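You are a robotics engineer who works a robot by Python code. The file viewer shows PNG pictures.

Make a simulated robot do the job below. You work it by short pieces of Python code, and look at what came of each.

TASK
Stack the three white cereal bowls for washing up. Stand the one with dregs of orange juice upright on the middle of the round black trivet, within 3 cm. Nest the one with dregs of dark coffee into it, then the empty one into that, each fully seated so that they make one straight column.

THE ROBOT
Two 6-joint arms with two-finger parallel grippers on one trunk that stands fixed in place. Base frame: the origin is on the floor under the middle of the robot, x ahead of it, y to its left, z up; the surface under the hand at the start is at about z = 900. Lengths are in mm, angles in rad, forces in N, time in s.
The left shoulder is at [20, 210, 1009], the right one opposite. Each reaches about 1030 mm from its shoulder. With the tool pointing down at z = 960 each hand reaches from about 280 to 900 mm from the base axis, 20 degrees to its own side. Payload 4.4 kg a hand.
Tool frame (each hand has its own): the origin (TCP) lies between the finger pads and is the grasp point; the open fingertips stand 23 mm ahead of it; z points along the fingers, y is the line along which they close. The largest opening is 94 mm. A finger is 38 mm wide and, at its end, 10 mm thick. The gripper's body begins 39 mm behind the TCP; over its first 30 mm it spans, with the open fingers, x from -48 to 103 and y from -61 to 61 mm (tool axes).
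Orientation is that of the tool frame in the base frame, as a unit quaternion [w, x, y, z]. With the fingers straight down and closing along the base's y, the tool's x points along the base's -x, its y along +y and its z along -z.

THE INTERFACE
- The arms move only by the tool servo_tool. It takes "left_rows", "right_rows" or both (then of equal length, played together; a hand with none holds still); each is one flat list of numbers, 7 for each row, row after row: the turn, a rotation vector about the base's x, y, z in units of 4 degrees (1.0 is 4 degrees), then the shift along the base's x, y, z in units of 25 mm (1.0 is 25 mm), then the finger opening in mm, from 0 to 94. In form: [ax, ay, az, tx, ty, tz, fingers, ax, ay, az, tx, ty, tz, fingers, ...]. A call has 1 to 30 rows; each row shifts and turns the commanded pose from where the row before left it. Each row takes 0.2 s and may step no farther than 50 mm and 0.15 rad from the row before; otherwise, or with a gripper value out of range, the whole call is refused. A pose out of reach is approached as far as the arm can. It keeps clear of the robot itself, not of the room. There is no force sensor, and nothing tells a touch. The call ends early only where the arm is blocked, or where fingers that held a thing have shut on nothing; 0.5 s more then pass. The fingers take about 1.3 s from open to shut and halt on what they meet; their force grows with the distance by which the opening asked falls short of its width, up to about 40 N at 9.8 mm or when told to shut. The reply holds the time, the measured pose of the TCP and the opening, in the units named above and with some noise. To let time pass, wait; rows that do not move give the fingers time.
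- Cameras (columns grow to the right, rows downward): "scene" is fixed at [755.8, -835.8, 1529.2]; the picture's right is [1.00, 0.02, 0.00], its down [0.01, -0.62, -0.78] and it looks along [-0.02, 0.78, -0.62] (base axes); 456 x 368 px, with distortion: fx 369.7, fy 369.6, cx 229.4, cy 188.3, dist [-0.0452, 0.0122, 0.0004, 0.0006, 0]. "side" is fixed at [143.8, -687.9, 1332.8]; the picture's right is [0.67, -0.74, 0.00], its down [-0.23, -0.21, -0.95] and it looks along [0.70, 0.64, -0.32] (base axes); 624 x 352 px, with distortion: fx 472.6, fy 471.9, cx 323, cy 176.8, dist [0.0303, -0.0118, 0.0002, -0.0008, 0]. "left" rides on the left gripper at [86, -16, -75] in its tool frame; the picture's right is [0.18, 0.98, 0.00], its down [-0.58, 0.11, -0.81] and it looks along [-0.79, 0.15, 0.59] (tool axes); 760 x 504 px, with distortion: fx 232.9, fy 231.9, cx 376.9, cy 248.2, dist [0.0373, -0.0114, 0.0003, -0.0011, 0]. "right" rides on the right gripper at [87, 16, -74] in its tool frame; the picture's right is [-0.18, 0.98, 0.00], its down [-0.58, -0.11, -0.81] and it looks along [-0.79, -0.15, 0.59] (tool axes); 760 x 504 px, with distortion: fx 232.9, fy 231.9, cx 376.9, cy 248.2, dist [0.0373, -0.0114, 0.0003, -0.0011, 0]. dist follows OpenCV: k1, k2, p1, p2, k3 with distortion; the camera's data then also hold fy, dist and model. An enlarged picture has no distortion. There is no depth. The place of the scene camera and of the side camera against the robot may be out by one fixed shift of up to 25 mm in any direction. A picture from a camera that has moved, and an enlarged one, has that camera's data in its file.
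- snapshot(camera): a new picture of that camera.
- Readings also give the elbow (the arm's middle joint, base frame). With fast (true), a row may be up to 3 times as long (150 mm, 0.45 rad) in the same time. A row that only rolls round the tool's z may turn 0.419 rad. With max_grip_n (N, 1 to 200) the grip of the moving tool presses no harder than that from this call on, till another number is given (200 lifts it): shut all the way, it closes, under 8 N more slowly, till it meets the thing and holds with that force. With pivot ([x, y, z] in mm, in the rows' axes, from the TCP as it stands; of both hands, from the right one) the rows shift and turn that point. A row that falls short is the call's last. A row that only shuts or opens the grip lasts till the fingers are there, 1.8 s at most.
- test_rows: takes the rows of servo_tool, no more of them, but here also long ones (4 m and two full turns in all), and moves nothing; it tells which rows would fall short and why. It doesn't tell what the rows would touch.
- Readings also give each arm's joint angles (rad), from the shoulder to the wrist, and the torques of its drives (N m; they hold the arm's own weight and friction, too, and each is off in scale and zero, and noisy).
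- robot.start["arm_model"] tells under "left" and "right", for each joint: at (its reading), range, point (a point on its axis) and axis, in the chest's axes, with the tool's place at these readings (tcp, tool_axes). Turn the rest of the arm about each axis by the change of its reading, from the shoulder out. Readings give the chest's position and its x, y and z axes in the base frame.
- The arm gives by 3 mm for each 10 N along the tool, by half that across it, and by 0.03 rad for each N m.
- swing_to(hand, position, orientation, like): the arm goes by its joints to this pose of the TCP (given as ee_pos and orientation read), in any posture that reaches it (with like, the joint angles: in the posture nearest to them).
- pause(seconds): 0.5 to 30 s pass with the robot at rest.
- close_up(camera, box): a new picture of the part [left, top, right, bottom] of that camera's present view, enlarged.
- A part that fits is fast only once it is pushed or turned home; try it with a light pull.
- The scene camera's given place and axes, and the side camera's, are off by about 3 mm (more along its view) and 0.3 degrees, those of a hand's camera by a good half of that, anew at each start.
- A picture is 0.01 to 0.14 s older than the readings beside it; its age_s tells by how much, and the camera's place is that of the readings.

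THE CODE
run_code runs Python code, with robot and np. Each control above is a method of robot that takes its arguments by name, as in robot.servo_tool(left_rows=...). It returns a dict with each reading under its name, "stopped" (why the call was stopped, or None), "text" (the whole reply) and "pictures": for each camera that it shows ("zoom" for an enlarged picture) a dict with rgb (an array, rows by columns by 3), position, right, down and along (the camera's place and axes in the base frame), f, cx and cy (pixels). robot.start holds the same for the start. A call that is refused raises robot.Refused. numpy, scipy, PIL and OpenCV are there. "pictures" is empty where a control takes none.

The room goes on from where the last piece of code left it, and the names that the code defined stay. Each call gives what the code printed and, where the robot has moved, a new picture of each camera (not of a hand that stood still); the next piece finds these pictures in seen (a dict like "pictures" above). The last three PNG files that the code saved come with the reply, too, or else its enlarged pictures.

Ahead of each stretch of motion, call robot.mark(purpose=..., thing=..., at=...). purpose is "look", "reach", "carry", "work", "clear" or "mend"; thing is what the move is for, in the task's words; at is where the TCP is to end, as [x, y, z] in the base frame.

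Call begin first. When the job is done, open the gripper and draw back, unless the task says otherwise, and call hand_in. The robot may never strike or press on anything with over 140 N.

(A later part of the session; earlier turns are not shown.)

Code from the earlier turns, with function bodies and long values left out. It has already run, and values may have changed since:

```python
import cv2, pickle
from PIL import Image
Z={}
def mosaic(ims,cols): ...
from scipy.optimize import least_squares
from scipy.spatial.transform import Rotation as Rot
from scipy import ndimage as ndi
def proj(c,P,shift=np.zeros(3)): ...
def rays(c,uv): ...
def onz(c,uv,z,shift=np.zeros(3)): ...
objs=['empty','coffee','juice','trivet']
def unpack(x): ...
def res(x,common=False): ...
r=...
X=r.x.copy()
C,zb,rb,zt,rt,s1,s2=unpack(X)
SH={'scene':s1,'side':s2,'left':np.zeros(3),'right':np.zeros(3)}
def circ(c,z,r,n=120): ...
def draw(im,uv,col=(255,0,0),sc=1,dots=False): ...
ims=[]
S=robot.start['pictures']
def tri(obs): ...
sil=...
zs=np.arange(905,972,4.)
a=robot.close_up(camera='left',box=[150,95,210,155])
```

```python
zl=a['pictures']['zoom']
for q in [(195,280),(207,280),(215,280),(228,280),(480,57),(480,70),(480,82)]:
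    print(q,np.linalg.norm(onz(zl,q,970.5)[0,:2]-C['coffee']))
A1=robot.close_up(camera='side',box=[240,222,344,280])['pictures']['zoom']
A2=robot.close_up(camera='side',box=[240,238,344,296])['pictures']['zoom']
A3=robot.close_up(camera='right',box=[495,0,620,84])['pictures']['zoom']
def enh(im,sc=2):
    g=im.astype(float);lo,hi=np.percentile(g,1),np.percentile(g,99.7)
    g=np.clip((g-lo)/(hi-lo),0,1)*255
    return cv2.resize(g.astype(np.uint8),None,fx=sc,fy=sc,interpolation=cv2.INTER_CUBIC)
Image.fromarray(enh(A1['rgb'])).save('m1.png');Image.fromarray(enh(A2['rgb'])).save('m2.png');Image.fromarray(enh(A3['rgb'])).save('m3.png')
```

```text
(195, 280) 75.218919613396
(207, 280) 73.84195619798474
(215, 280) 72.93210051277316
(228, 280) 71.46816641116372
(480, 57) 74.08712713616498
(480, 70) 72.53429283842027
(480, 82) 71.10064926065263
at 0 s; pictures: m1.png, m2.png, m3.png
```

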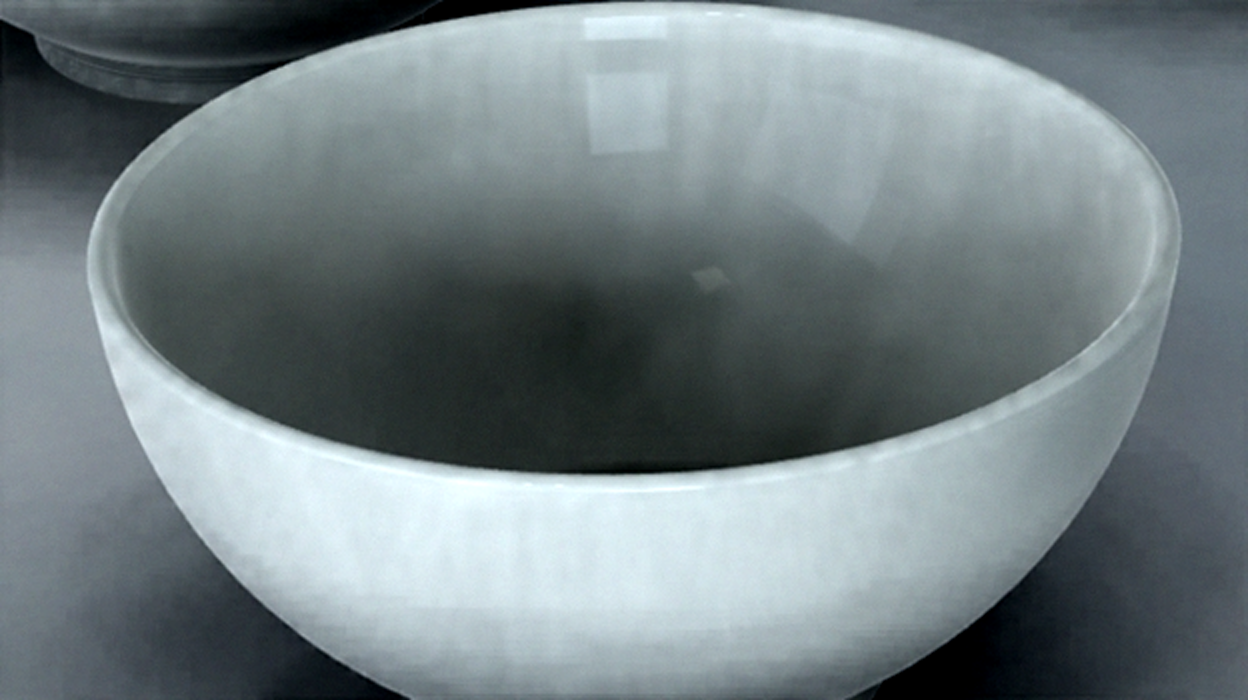

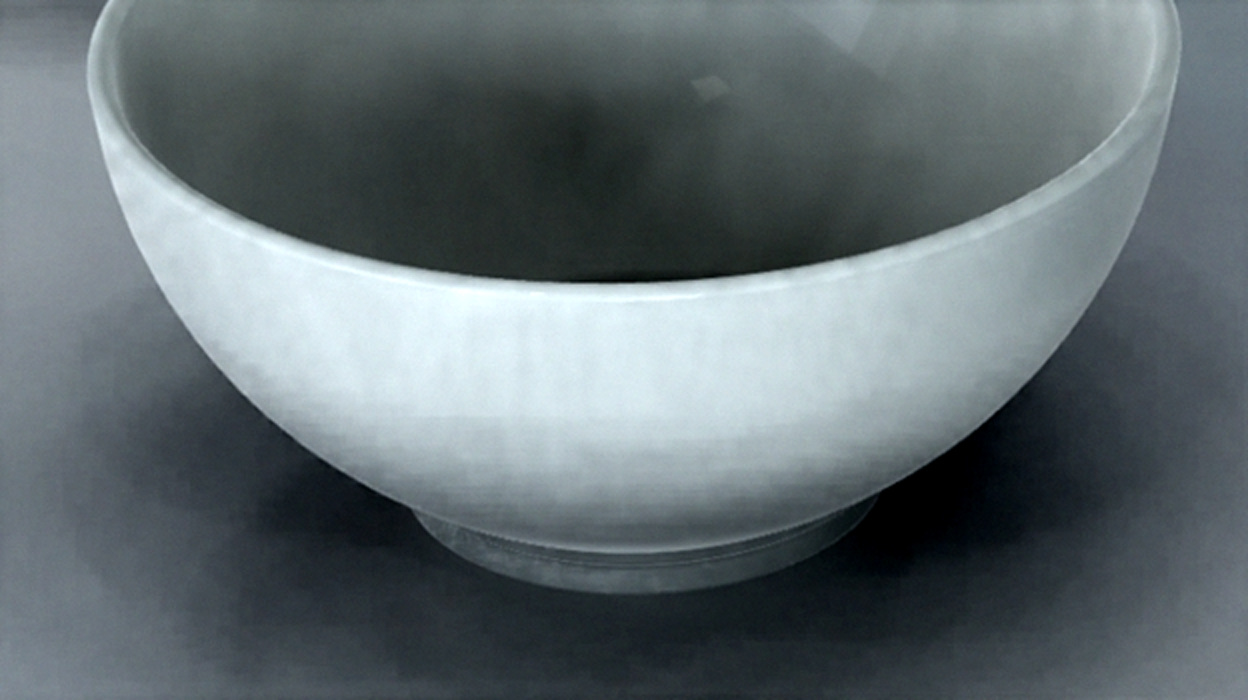

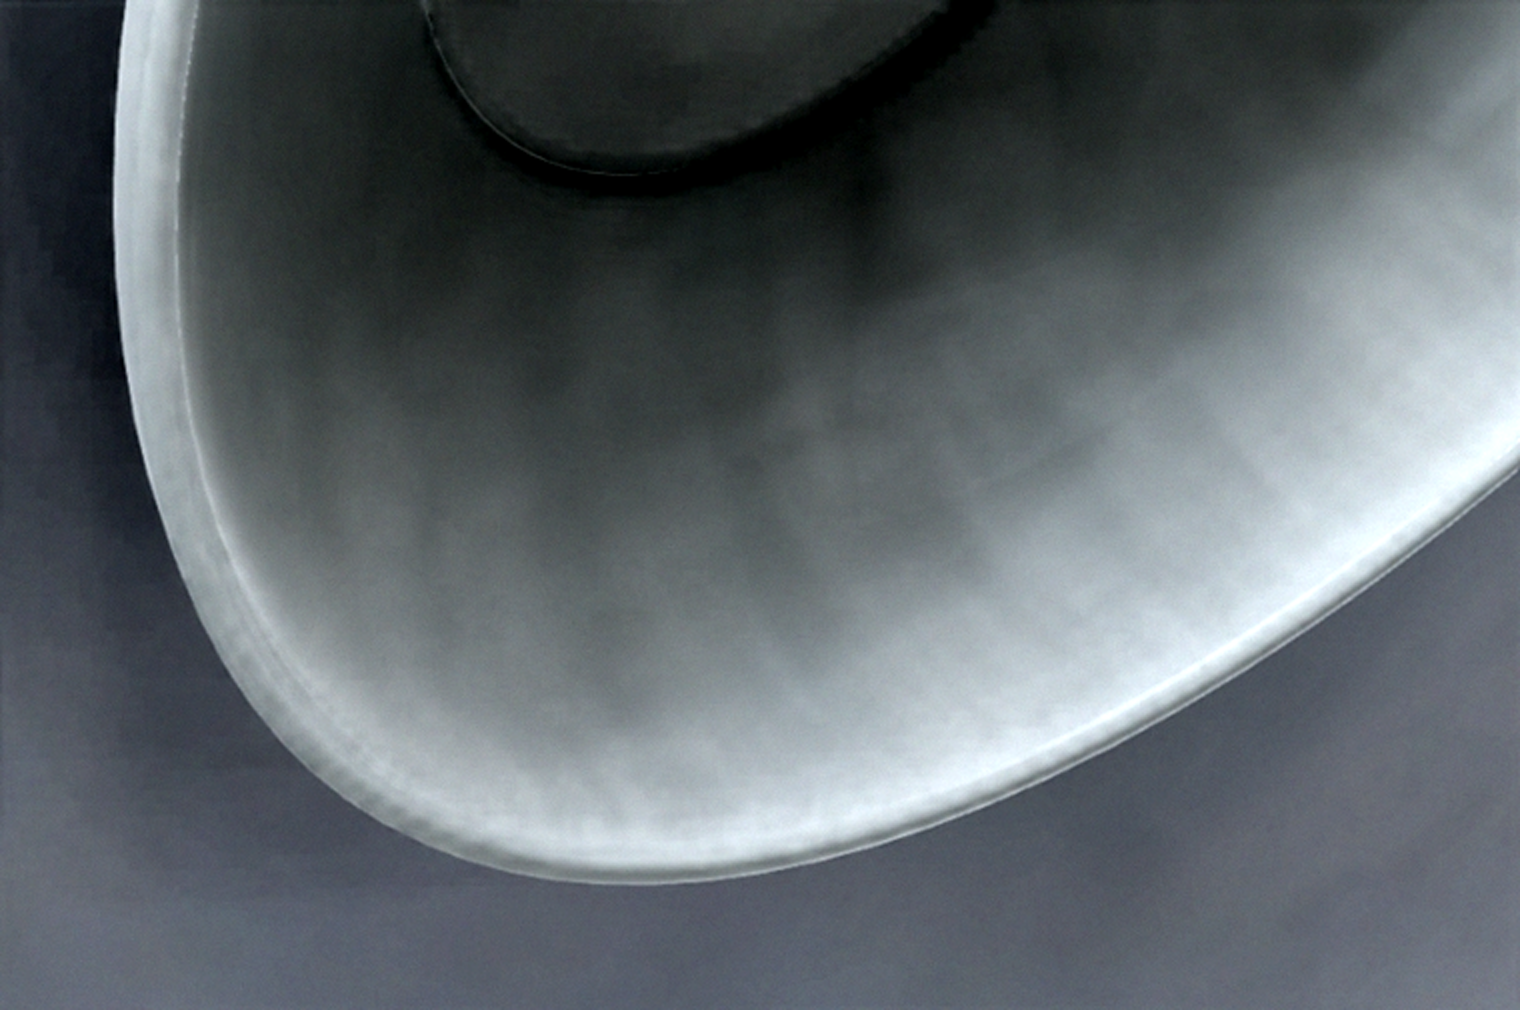

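```python
def gray(c,s=1.0): return ndi.gaussian_filter(c['rgb'].astype(float).mean(2),s)
def snap(g,P,N,w=5,sign=0):
    ts=np.arange(-w,w+.01,.25);out=[];st=[]
    for p,n in zip(P,N):
        v=ndi.map_coordinates(g,[p[1]+ts*n[1],p[0]+ts*n[0]],order=1,mode='nearest')
        d=ndi.gaussian_filter1d(np.gradient(v)*4,2)
        d=np.abs(d) if sign==0 else d*sign
        i=np.argmax(d);out.append(p+ts[i]*n);st.append(d[i])
    return np.array(out),np.array(st)
from scipy.interpolate import splprep,splev
g=gray(A2)
prof=[]
zs=np.arange(909,972,3.)
for pl in ([(87,70),(92,110),(103,160),(125,220),(160,285),(210,355),(270,420),(340,472),(410,510)],[(1181,40),(1175,95),(1160,155),(1135,215),(1095,292),(1040,368),(975,428),(880,493)]):
    pl=(np.array(pl)+.5)/2-.5
    tck,u=splprep(pl.T,s=0);uu=np.linspace(0,1,70)
    P=np.array(splev(uu,tck)).T;T=np.array(splev(uu,tck,der=1)).T;T/=np.linalg.norm(T,axis=1)[:,None];N=T[:,::-1]*[1,-1]
    Q,st=snap(g,P,N,3)
    tck,u=splprep(Q.T,s=4);Q=np.array(splev(np.linspace(0,1,200),tck)).T
    prof.append([np.linalg.norm(onz(A2,Q,z,s2)[:,:2]-C['empty'],axis=1).min() for z in zs])
prof=np.mean(prof,0)
np.set_printoptions(precision=2,linewidth=160)
print(np.stack([zs,prof,np.degrees(np.arctan(np.gradient(prof,zs)))],1))

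def qR(q): return Rot.from_quat([q[1],q[2],q[3],q[0]])
def gripR(ang,tilt):
    # ang: direction (deg) from bowl centre to grip point; tool y points to the bowl centre
    d=np.array([np.cos(np.radians(ang)),np.sin(np.radians(ang)),0]);t=np.radians(tilt)
    z=-d*np.sin(t)+np.array([0,0,-np.cos(t)]); y=-d*np.cos(t)+np.array([0,0,np.sin(t)])
    return Rot.from_matrix(np.stack([np.cross(y,z),y,z],1)),d
cur={'p':np.array(robot.start['right_ee_pos']),'R':qR(robot.start['right_orientation']),'g':94.}
def row(p0,R0,p1,R1,g): return list((R1*R0.inv()).as_rotvec()/np.radians(4))+list((p1-p0)/25)+[g]
for ang in (243,230,215,200):
    R,d=gripR(ang,9)
    W=[np.r_[C['juice'],1040]+72*d,np.r_[C['juice'],975]+72*d,np.r_[C['trivet'],1040]+72*d,np.r_[C['trivet'],992]+72*d,np.r_[C['coffee'],1100]+72*d,np.r_[C['coffee'],975]+72*d,np.r_[C['trivet'],1130]+72*d,np.r_[C['empty'],975]+72*d]
    rows=[];p0,R0=cur['p'],cur['R']
    for w in W: rows+=row(p0,R0,w,R,40);p0,R0=w,R
    print(ang,robot.test_rows(right_rows=[float(v) for v in rows])['text'])
```

```text
[[909.    38.23  42.44]
 [912.    40.98  44.51]
 [915.    44.13  47.89]
 [918.    47.61  49.55]
 [921.    51.17  48.  ]
 [924.    54.28  44.32]
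 [927.    57.03  40.98]
 [930.    59.49  37.93]
 [933.    61.7   35.08]
 [936.    63.7   32.38]
 [939.    65.51  29.78]
 [942.    67.14  27.26]
 [945.    68.6   24.79]
 [948.    69.91  22.37]
 [951.    71.07  19.98]
 [954.    72.09  17.6 ]
 [957.    72.97  15.22]
 [960.    73.72  12.85]
 [963.    74.34  10.47]
 [966.    74.83   8.06]
 [969.    75.19   6.86]]
243 right hand would fall short: row 1, 2, 3 (row 1: the arm is stretched; short by 78.0 mm and 0.07 rad; another posture of the arm reaches the last pose)
230 right hand would fall short: row 1, 2 (row 1: the arm is stretched; short by 43.0 mm and 0.07 rad; another posture of the arm reaches the last pose)
215 right hand would fall short: row 1 (row 1: the arm is stretched; short by 8.0 mm and 0.017 rad; another posture of the arm reaches the last pose)
200 every row is in reach
at 0 s; pictures: scene, side
```

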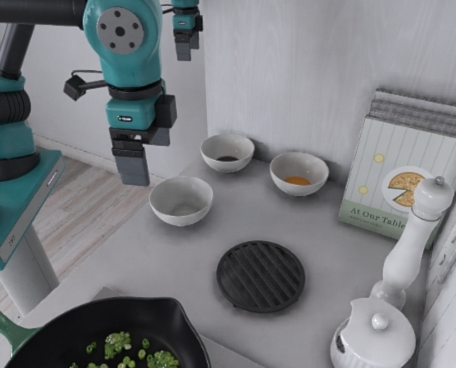

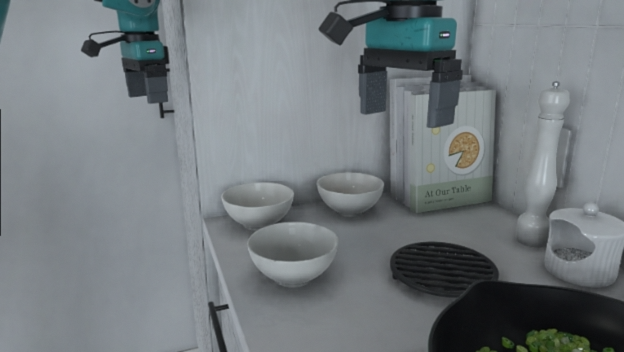

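```python
AM=robot.start['arm_model']['right'];CH=np.array(robot.start['chest position'])
def fk(q,pts=False):
    R=np.eye(3);t=np.zeros(3);PP=[]
    for i in range(7):
        ax=np.array(AM['axis'][i]);p=np.array(AM['point'][i]);PP.append(R@p+t+CH)
        if np.linalg.norm(ax)<.5: continue
        Ri=Rot.from_rotvec(ax/np.linalg.norm(ax)*(q[i]-AM['at'][i])).as_matrix()
        t=t+R@(p-Ri@p);R=R@Ri
    o=(R@np.array(AM['tcp'])+t+CH, Rot.from_matrix(R@np.array(AM['tool_axes']).T))
    return o+(np.array(PP),) if pts else o
def ik(p,R,q0=None):
    q0=np.array(AM['at'] if q0 is None else q0);idx=[0,1,3,4,5,6];rg=np.array(AM['range'])[idx]
    def f(x):
        q=np.zeros(7);q[idx]=x;pp,RR=fk(q);return np.r_[pp-p,300*(RR*R.inv()).as_rotvec()]
    r=least_squares(f,q0[idx],bounds=(rg[:,0],rg[:,1]));q=np.zeros(7);q[idx]=r.x
    return q,np.linalg.norm(r.fun)
for ang in (200,205,210):
    R,d=gripR(ang,13)
    for nm,z in (('juice',1040),('juice',1010),('juice',973),('trivet',992),('trivet',1120),('coffee',975),('coffee',1100),('empty',975)):
        q,e=ik(np.r_[C[nm],z]+73*d,R);print(ang,nm,z,q,round(e,1),fk(q,True)[2][[3,5]].round(0).tolist())
pan=[(235,0),(262,45),(285,90),(307,130),(290,168),(255,195),(200,197),(130,175),(60,135)]
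print(onz(S['right'],pan,1006))
```

```text
200 juice 1040 [-0.29  1.12  0.    0.66 -0.33  1.25  1.56] 0.0 [[439.0, -149.0, 1209.0], [819.0, -104.0, 1212.0]]
200 juice 1010 [-0.28  1.12  0.    0.74 -0.34  1.17  1.58] 0.0 [[441.0, -154.0, 1208.0], [819.0, -104.0, 1182.0]]
200 juice 973 [-0.26  1.13  0.    0.81 -0.35  1.09  1.59] 0.0 [[445.0, -158.0, 1201.0], [819.0, -104.0, 1145.0]]
200 trivet 992 [ 0.09  0.72  0.    1.33 -0.32  0.88  1.28] 0.0 [[357.0, -348.0, 1304.0], [708.0, -401.0, 1164.0]]
200 trivet 1120 [ 0.02  0.65  0.    1.13 -0.28  1.16  1.25] 0.0 [[335.0, -334.0, 1333.0], [708.0, -401.0, 1292.0]]
200 coffee 975 [-0.46  0.79  0.    1.67 -0.55  0.68  2.08] 0.0 [[342.0, -161.0, 1346.0], [631.0, -6.0, 1147.0]]
200 coffee 1100 [-0.53  0.69  0.    1.5  -0.42  0.94  1.96] 0.0 [[303.0, -169.0, 1381.0], [631.0, -6.0, 1272.0]]
200 empty 975 [-0.18  0.45  0.    2.14 -0.69  0.48  1.97] 0.0 [[255.0, -306.0, 1403.0], [528.0, -219.0, 1147.0]]
205 juice 1040 [-0.28  1.13  0.    0.62 -0.31  1.27  1.45] 0.0 [[443.0, -151.0, 1203.0], [822.0, -113.0, 1212.0]]
205 juice 1010 [-0.27  1.13  0.    0.7  -0.32  1.19  1.47] 0.0 [[444.0, -156.0, 1202.0], [822.0, -113.0, 1182.0]]
205 juice 973 [-0.25  1.14  0.    0.78 -0.33  1.11  1.48] 0.0 [[447.0, -160.0, 1196.0], [822.0, -113.0, 1145.0]]
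205 trivet 992 [ 0.1   0.73  0.    1.29 -0.29  0.91  1.16] 0.0 [[360.0, -350.0, 1299.0], [712.0, -410.0, 1164.0]]
205 trivet 1120 [ 0.03  0.66  0.    1.09 -0.26  1.18  1.14] 0.0 [[339.0, -337.0, 1327.0], [712.0, -410.0, 1292.0]]
205 coffee 975 [-0.45  0.79  0.    1.67 -0.52  0.68  1.95] 0.0 [[343.0, -165.0, 1345.0], [635.0, -15.0, 1147.0]]
205 coffee 1100 [-0.51  0.68  0.    1.5  -0.4   0.94  1.84] 0.0 [[304.0, -174.0, 1380.0], [635.0, -15.0, 1272.0]]
205 empty 975 [-0.17  0.45  0.    2.12 -0.63  0.49  1.81] 0.0 [[256.0, -309.0, 1401.0], [532.0, -228.0, 1147.0]]
210 juice 1040 [-0.27  1.15  0.    0.56 -0.29  1.31  1.34] 0.0 [[447.0, -151.0, 1193.0], [827.0, -121.0, 1212.0]]
210 juice 1010 [-0.26  1.14  0.    0.66 -0.29  1.22  1.35] 0.0 [[447.0, -157.0, 1195.0], [827.0, -121.0, 1182.0]]
210 juice 973 [-0.24  1.15  0.    0.73 -0.3   1.14  1.36] 0.0 [[450.0, -162.0, 1189.0], [827.0, -121.0, 1145.0]]
210 trivet 992 [ 0.11  0.74  0.    1.25 -0.26  0.94  1.04] 0.0 [[364.0, -352.0, 1293.0], [716.0, -418.0, 1164.0]]
210 trivet 1120 [ 0.04  0.68  0.    1.04 -0.24  1.22  1.03] 0.0 [[345.0, -338.0, 1321.0], [716.0, -418.0, 1292.0]]
210 coffee 975 [-0.44  0.79  0.    1.65 -0.48  0.68  1.82] 0.0 [[345.0, -169.0, 1344.0], [639.0, -24.0, 1147.0]]
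210 coffee 1100 [-0.5   0.68  0.    1.48 -0.37  0.95  1.73] 0.0 [[306.0, -177.0, 1379.0], [639.0, -24.0, 1272.0]]
210 empty 975 [-0.16  0.45  0.    2.09 -0.56  0.5   1.66] 0.0 [[258.0, -311.0, 1400.0], [537.0, -236.0, 1147.0]]
[[ 546.93 -487.39 1006.  ]
 [ 578.51 -485.88 1006.  ]
 [ 617.1  -488.09 1006.  ]
 [ 662.23 -488.77 1006.  ]
 [ 702.67 -541.48 1006.  ]
 [ 729.09 -624.59 1006.  ]
 [ 706.57 -711.   1006.  ]
 [ 644.5  -769.51 1006.  ]
 [ 575.98 -786.69 1006.  ]]
at 0 s; pictures: none, as the robot has not moved
```

```python
from math import comb
def bez(P,n=400):
    P=np.array(P,float);k=len(P)-1;t=np.linspace(0,1,n)[:,None]
    return sum(comb(k,i)*t**i*(1-t)**(k-i)*P[i] for i in range(k+1))
def sprof(n,a=.3,b=.35):
    t=(np.arange(n*20)+.5)/(n*20)
    v=np.minimum(np.sin(np.minimum(t/a,1)*np.pi/2),np.sin(np.minimum((1-t)/b,1)*np.pi/2))
    s=np.cumsum(v);return (s/s[-1])[19::20]
def plan(curve,R1,g1,n,rspan=(0,1),gspan=(0,1),a=.3,b=.35,st=None):
    st=st or cur
    L=np.r_[0,np.cumsum(np.linalg.norm(np.diff(curve,axis=0),axis=1))]
    rv=(R1*st['R'].inv()).as_rotvec();out=[];gl=st['g']
    for s in sprof(n,a,b):
        p=np.array([np.interp(s*L[-1],L,curve[:,i]) for i in range(3)])
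        fr=np.clip((s-rspan[0])/(rspan[1]-rspan[0]),0,1);fg=np.clip((s-gspan[0])/(gspan[1]-gspan[0]),0,1)
        g=st['g']+(g1-st['g'])*fg
        if abs(g-g1)<3.1: g=g1
        elif abs(g-gl)<3.1: g=gl
        gl=g
        out.append((p,Rot.from_rotvec(rv*fr)*st['R'],g))
    return out
def torows(W):
    rows=[];p0,R0=cur['p'],cur['R']
    for p,R,g in W: rows.append(row(p0,R0,p,R,g));p0,R0=p,R
    return np.array(rows)
def check(W):
    rows=torows(W)
    print('rows',len(rows),'max step',np.linalg.norm(rows[:,3:6],axis=1).max()*25,'max turn',np.radians(np.linalg.norm(rows[:,:3],axis=1).max()*4))
    t=robot.test_rows(right_rows=[float(v) for v in rows.ravel()])['text'];print(t);return 'every row' in t
def go(W,**kw):
    global last
    last=robot.servo_tool(right_rows=[float(v) for v in torows(W).ravel()],**kw)
    cur.update(p=W[-1][0],R=W[-1][1],g=W[-1][2])
    print('stopped',last['stopped'],'t',last['time_s'],'pos',last['right_ee_pos'],'err',np.array(last['right_ee_pos'])-cur['p'],'rot err deg',np.degrees((qR(last['right_orientation'])*cur['R'].inv()).as_rotvec()),'grip',last['right_grip_width'],'tau',last['right_joint torques'])
    return last
RG,D=gripR(205,12);TZ=RG.as_matrix()[:,2]
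gj=np.r_[C['juice'],977]+73.5*D
pre=gj-45*TZ
W=plan(bez([cur['p'],(cur['p']+pre)/2+[0,0,60],pre-70*TZ,pre]),RG,40,14,rspan=(0,.92),gspan=(.1,.8))
if check(W):
    robot.mark(purpose='reach',thing='bowl with dregs of orange juice',at=[float(v) for v in gj])
    go(W)
```

```text
rows 14 max step 39.88460578145304 max turn 0.10453719392533342
every row is in reach
stopped None t 3.2 pos [848.7, -100.1, 1022.9] err [-0.77  0.03  1.88] rot err deg [-0.05 -0.23  0.19] grip 40.4 tau [-12.62, -37.18, 0.29, -10.46, -1.21, -0.37, -0.19]
at 3 s; pictures: scene, right, side
```

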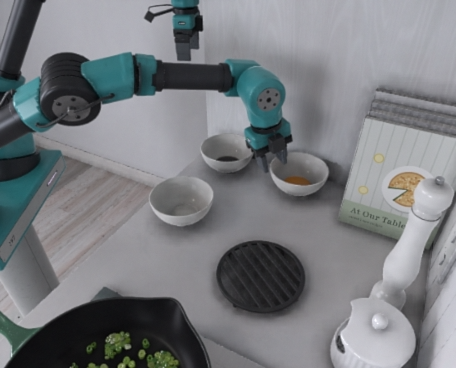

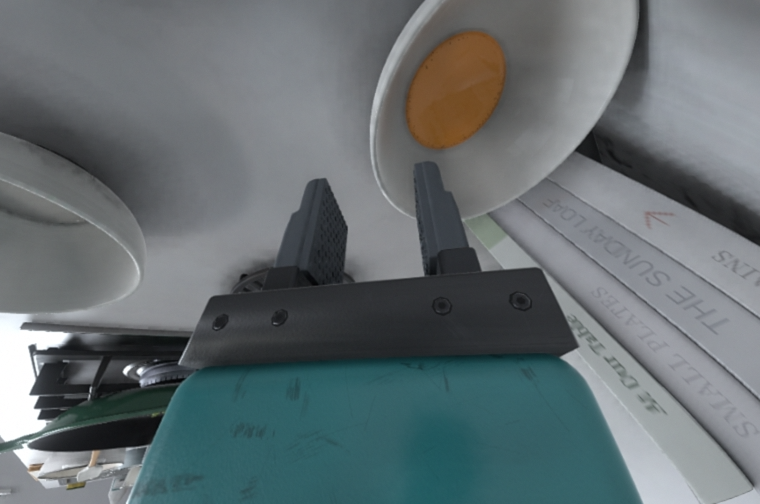

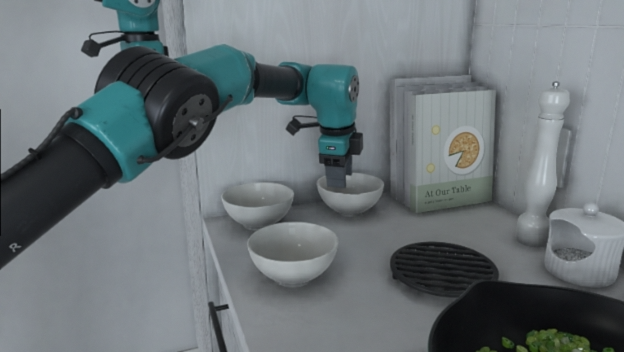

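```python
H1=robot.snapshot(camera='right');print(H1['right_ee_pos'] if 'right_ee_pos' in H1 else H1['text']);H1=H1['pictures']['right']
def fingers(p,R,g):
    out=[]
    for s in (-1,1):
        out.append(np.array(p)+R.apply([[19,s*g/2,-23],[19,s*g/2,23],[-19,s*g/2,23],[-19,s*g/2,-23]]))
        out.append(np.array(p)+R.apply([[19,s*g/2,23],[19,s*(g/2+10),23],[-19,s*(g/2+10),23],[-19,s*g/2,23]]))
    return out
im=enh(H1['rgb'])
for o in ('juice','empty'):
    draw(im,proj(H1,circ(C[o],970,75.0,90)),sc=2,dots=True)
draw(im,proj(H1,circ(C['juice'],916,38.4,60)),(0,255,0),sc=2,dots=True)
F=fingers(last['right_ee_pos'],qR(last['right_orientation']),last['right_grip_width'])
for f in F: draw(im,proj(H1,f),(255,255,0),2)
Image.fromarray(im).save('m1.png')
ims=[]
for cam,b in (('scene',[240,125,335,203]),('side',[290,150,414,220])):
    c=robot.close_up(camera=cam,box=b)['pictures']['zoom'];im=enh(c['rgb'])
    for f in F: draw(im,proj(c,f,SH[cam]),(255,255,0),2)
    draw(im,proj(c,circ(C['juice'],970,75.0,90),SH[cam]),sc=2,dots=True)
    ims.append(im)
Image.fromarray(ims[0]).save('m2.png');Image.fromarray(ims[1]).save('m3.png')
```

```text
taken
at 3 s; pictures: m1.png, m2.png, m3.png
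```

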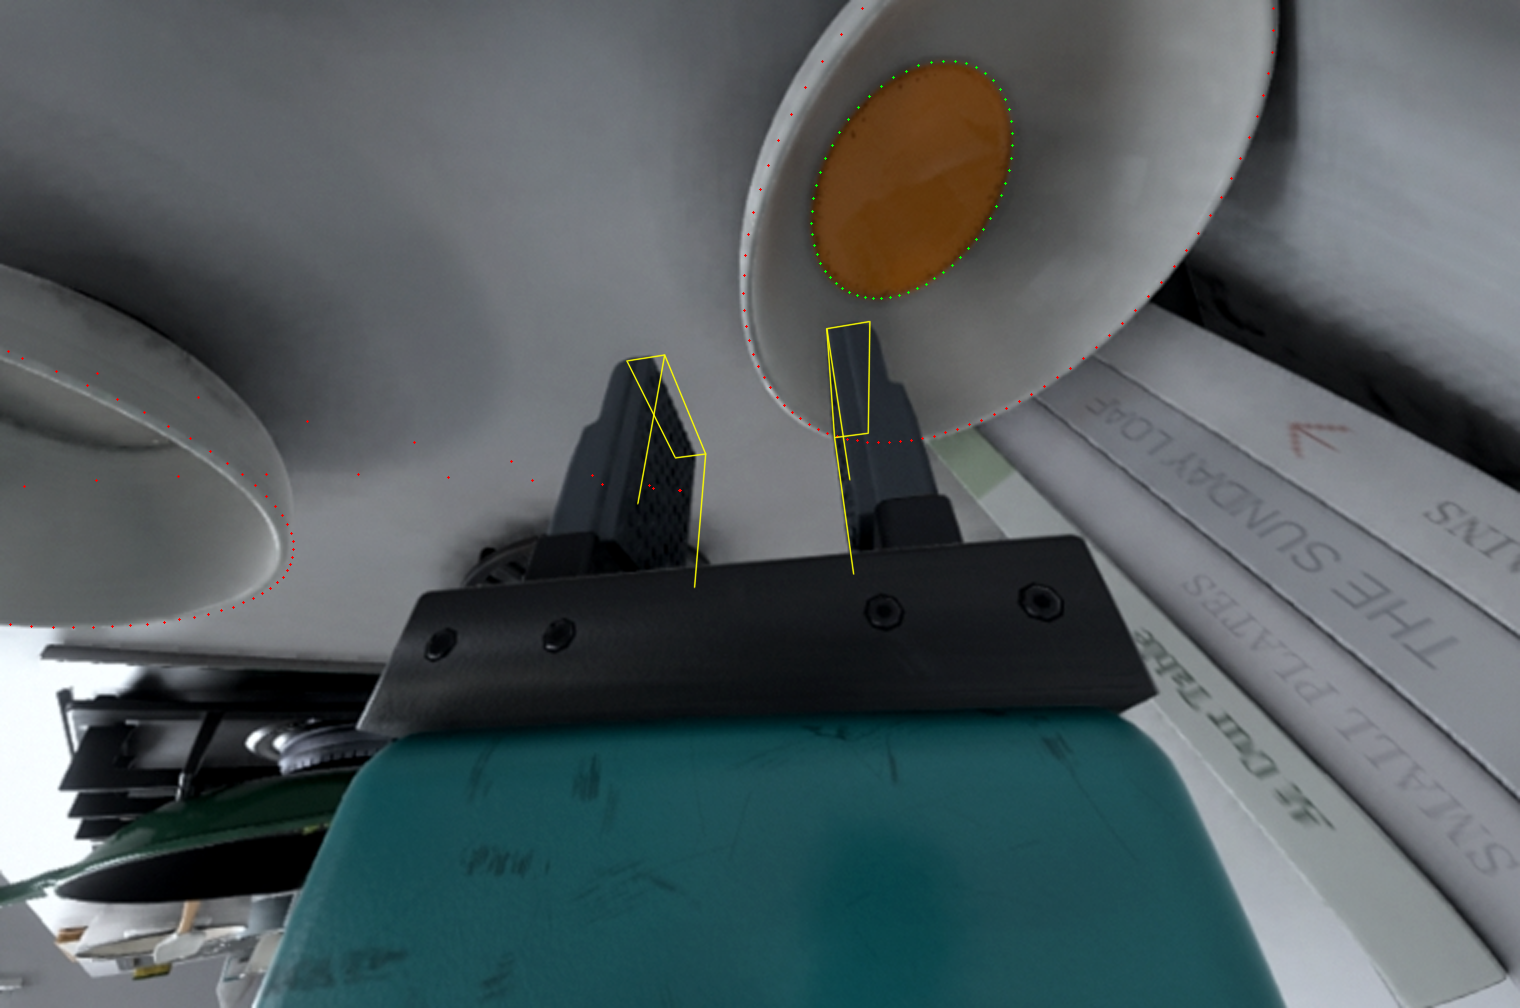

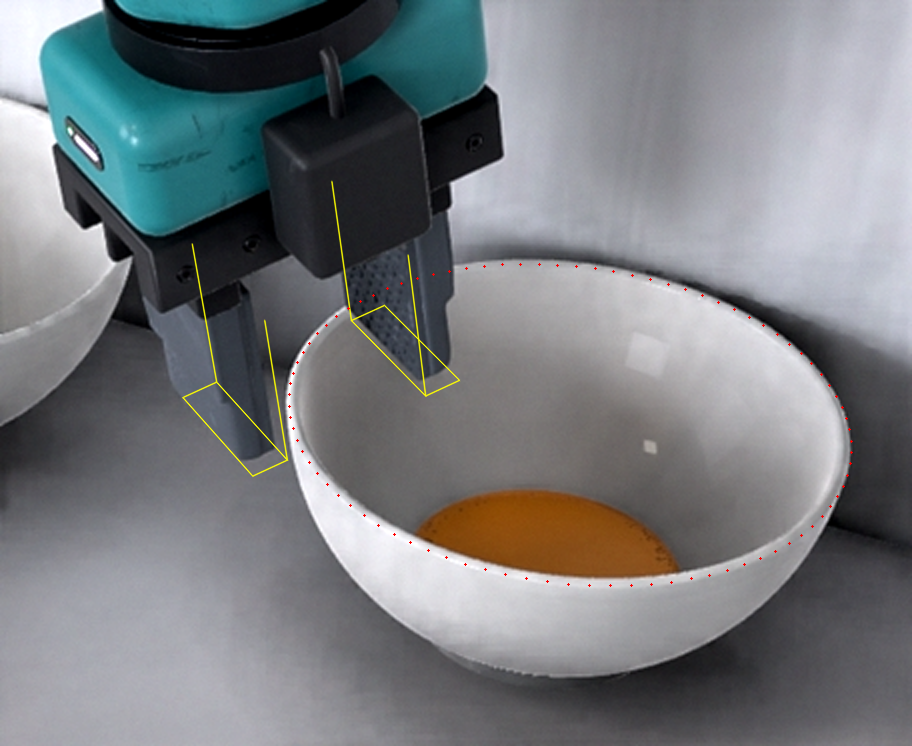

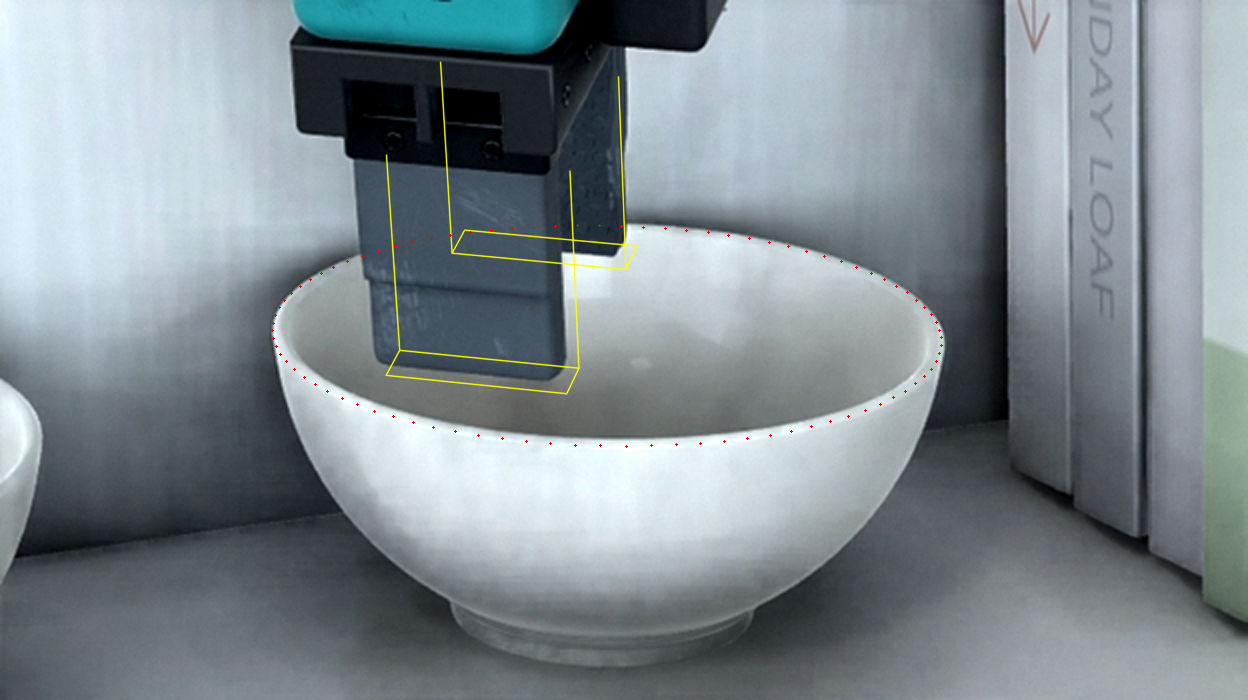

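```python
gj=np.r_[C['juice']+[1.0,0],974.5]+73.2*D
W=plan(bez([cur['p'],gj]),RG,28,5,gspan=(.2,1))
W.append((gj,RG,0.))
go(W)
def look(boxes,circs=(),fing=True,names=('m1.png','m2.png','m3.png')):
    F=fingers(last['right_ee_pos'],qR(last['right_orientation']),last['right_grip_width']);out={}
    for (cam,b),nm in zip(boxes,names):
        c=robot.snapshot(camera=cam)['pictures'][cam] if b is None else robot.close_up(camera=cam,box=b)['pictures']['zoom']
        im=enh(c['rgb'])
        if fing:
            for f in F: draw(im,proj(c,f,SH[cam]),(255,255,0),2)
        for cc in circs:
            ok=(cc-np.array(c['position']))@np.array(c['along'])>0.42*np.linalg.norm(cc-np.array(c['position']),axis=1)
            if ok.any(): draw(im,proj(c,cc[ok],SH[cam]),sc=2,dots=True)
        Image.fromarray(im).save(nm);out[cam]=c
    return out
G1=look([('right',None),('scene',[240,130,335,208]),('side',[290,150,414,220])],[circ(C['juice'],970,75,90),circ(C['juice'],916,38.4,40)]);G1s=last
```

```text
stopped None t 5.3 pos [861.1, -95.2, 977.5] err [1.88 0.85 3.  ] rot err deg [ 0.36 -0.9   0.08] grip 6.8 tau [-12.36, -33.24, -0.86, -8.67, -0.88, 0.5, 0.05]
at 5 s; pictures: scene, right, side, m1.png, m2.png, m3.png
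```

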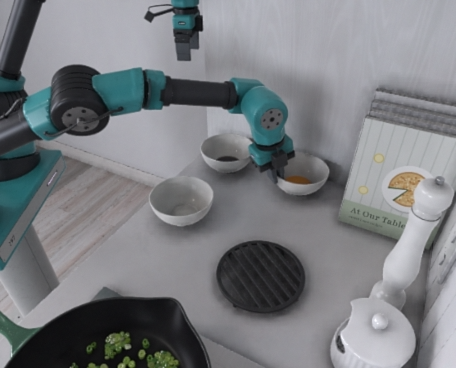

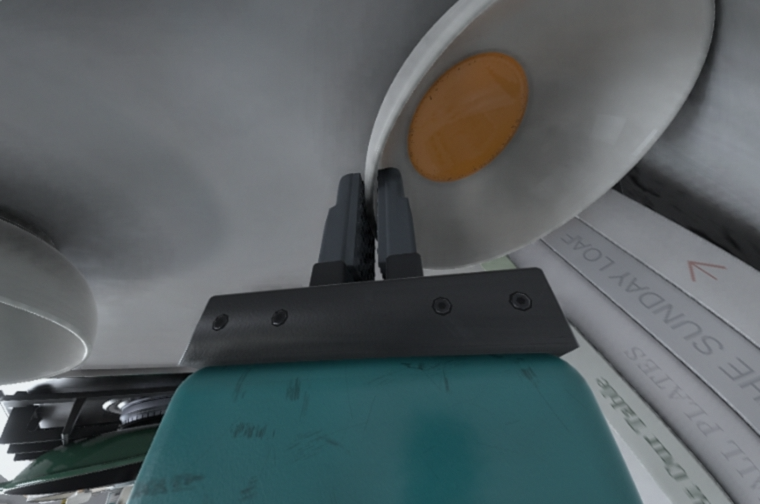

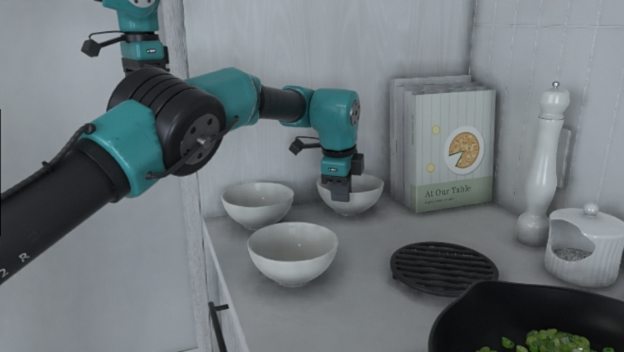

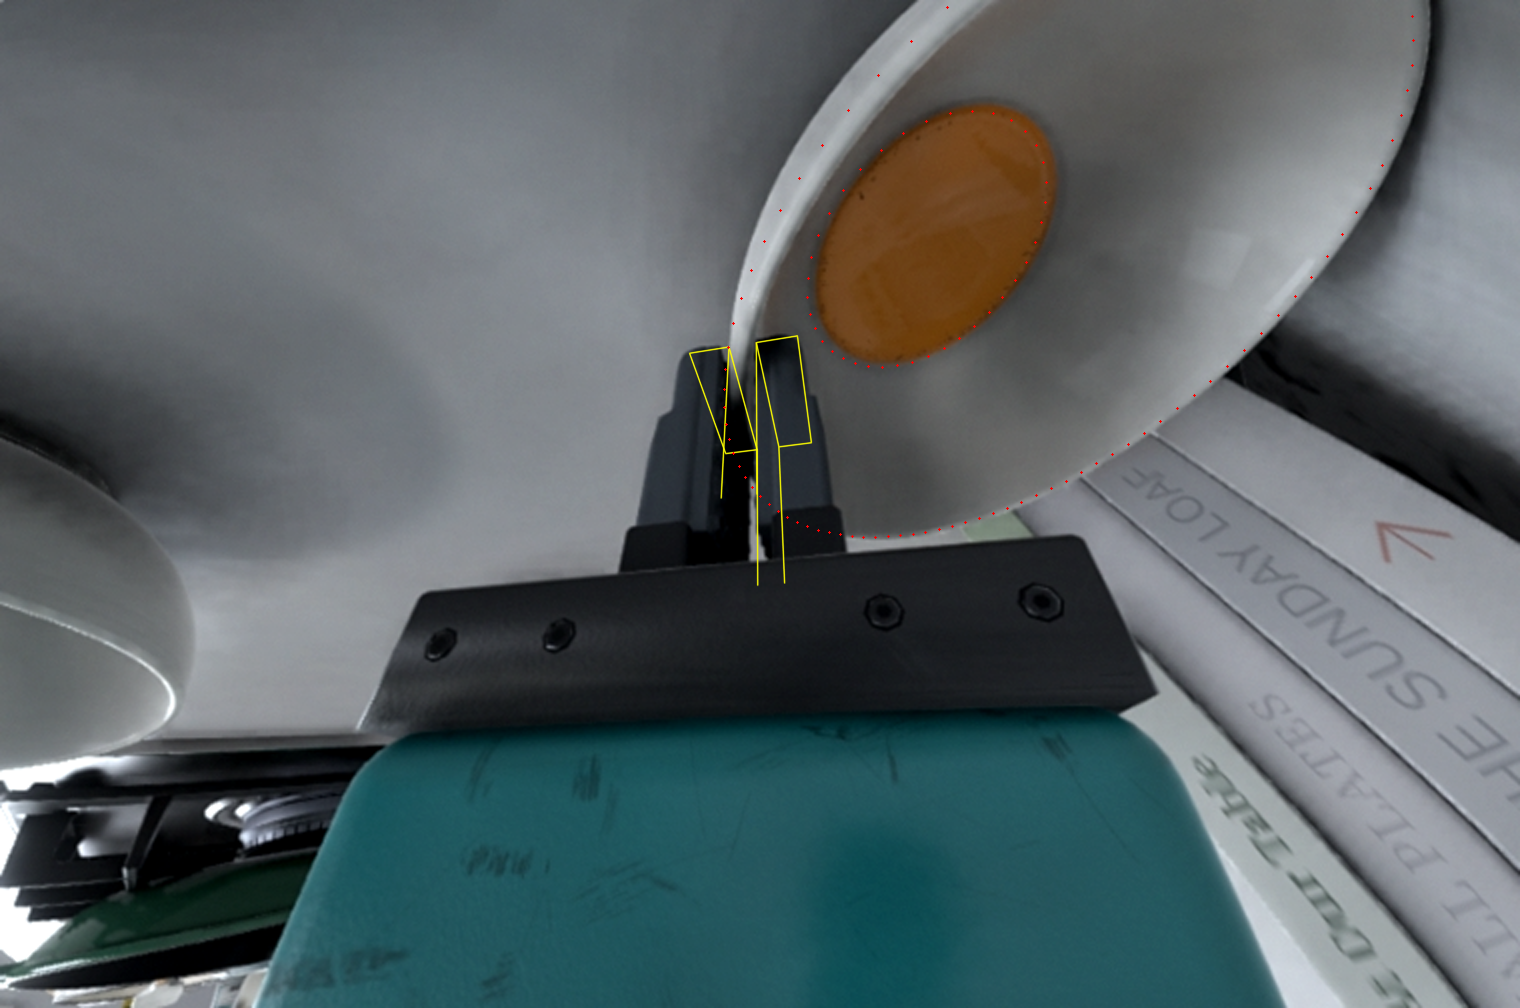

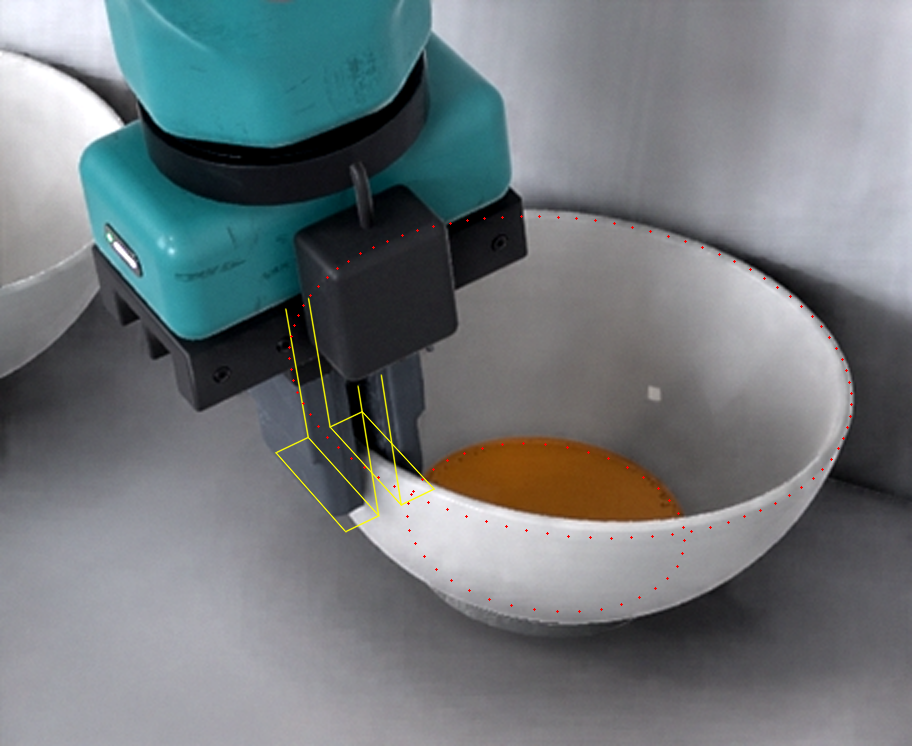

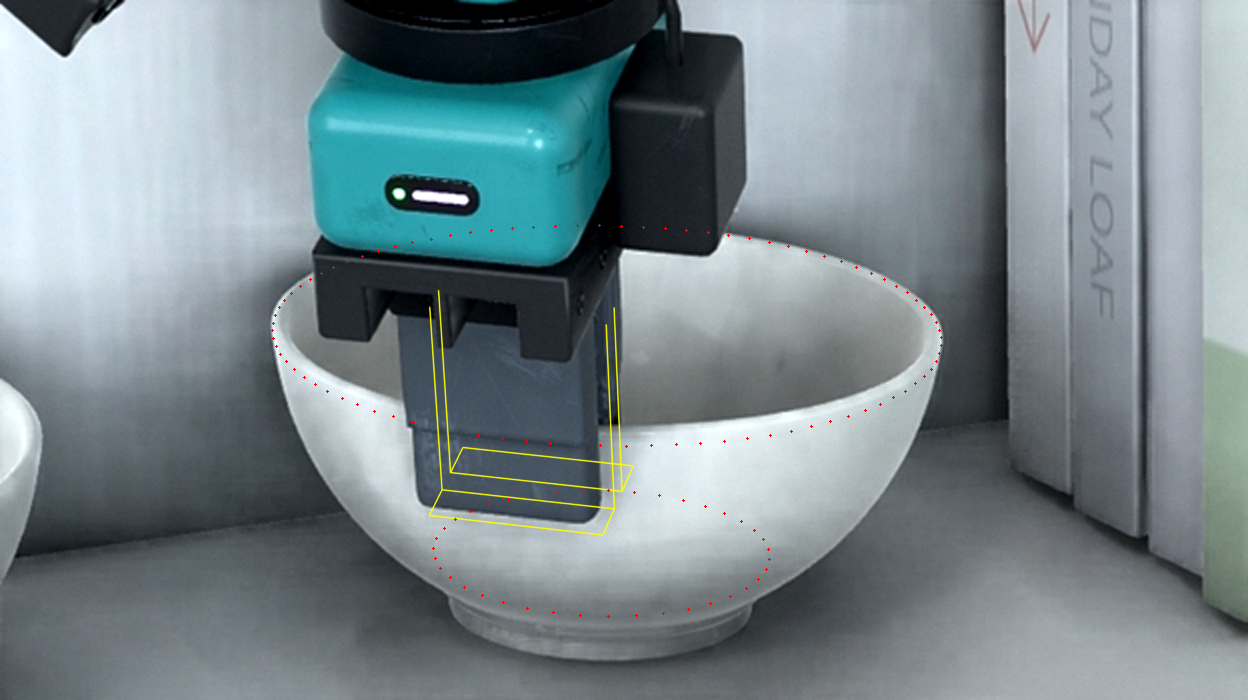

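```python
NW=np.array([-0.454,-0.891,0])
tj=np.r_[C['trivet'],994]+73.2*D
robot.mark(purpose='carry',thing='bowl with dregs of orange juice',at=[float(v) for v in tj])
R15,_=gripR(205,15)
p1=gj+[0,0,48]+30*NW
W=plan(bez([cur['p'],gj+[0,0,32]+3*NW,p1]),R15,0,5)
if check(W): go(W)
dl=np.array(last['right_ee_pos'])-G1s['right_ee_pos']
G2=look([('right',None),('scene',[235,120,340,208]),('side',[285,135,425,214])],[circ(C['juice'],970,75,90)+dl],fing=False)
```

```text
rows 5 max step 15.389735726996486 max turn 0.013709584848567425
every row is in reach
stopped None t 6.8 pos [844.3, -123.0, 1023.1] err [-1.3  -0.22  0.6 ] rot err deg [-0.09 -0.09  0.2 ] grip 6.0 tau [-13.07, -37.88, 0.72, -12.59, -1.4, -0.72, -0.03]
at 7 s; pictures: scene, right, side, m1.png, m2.png, m3.png
```

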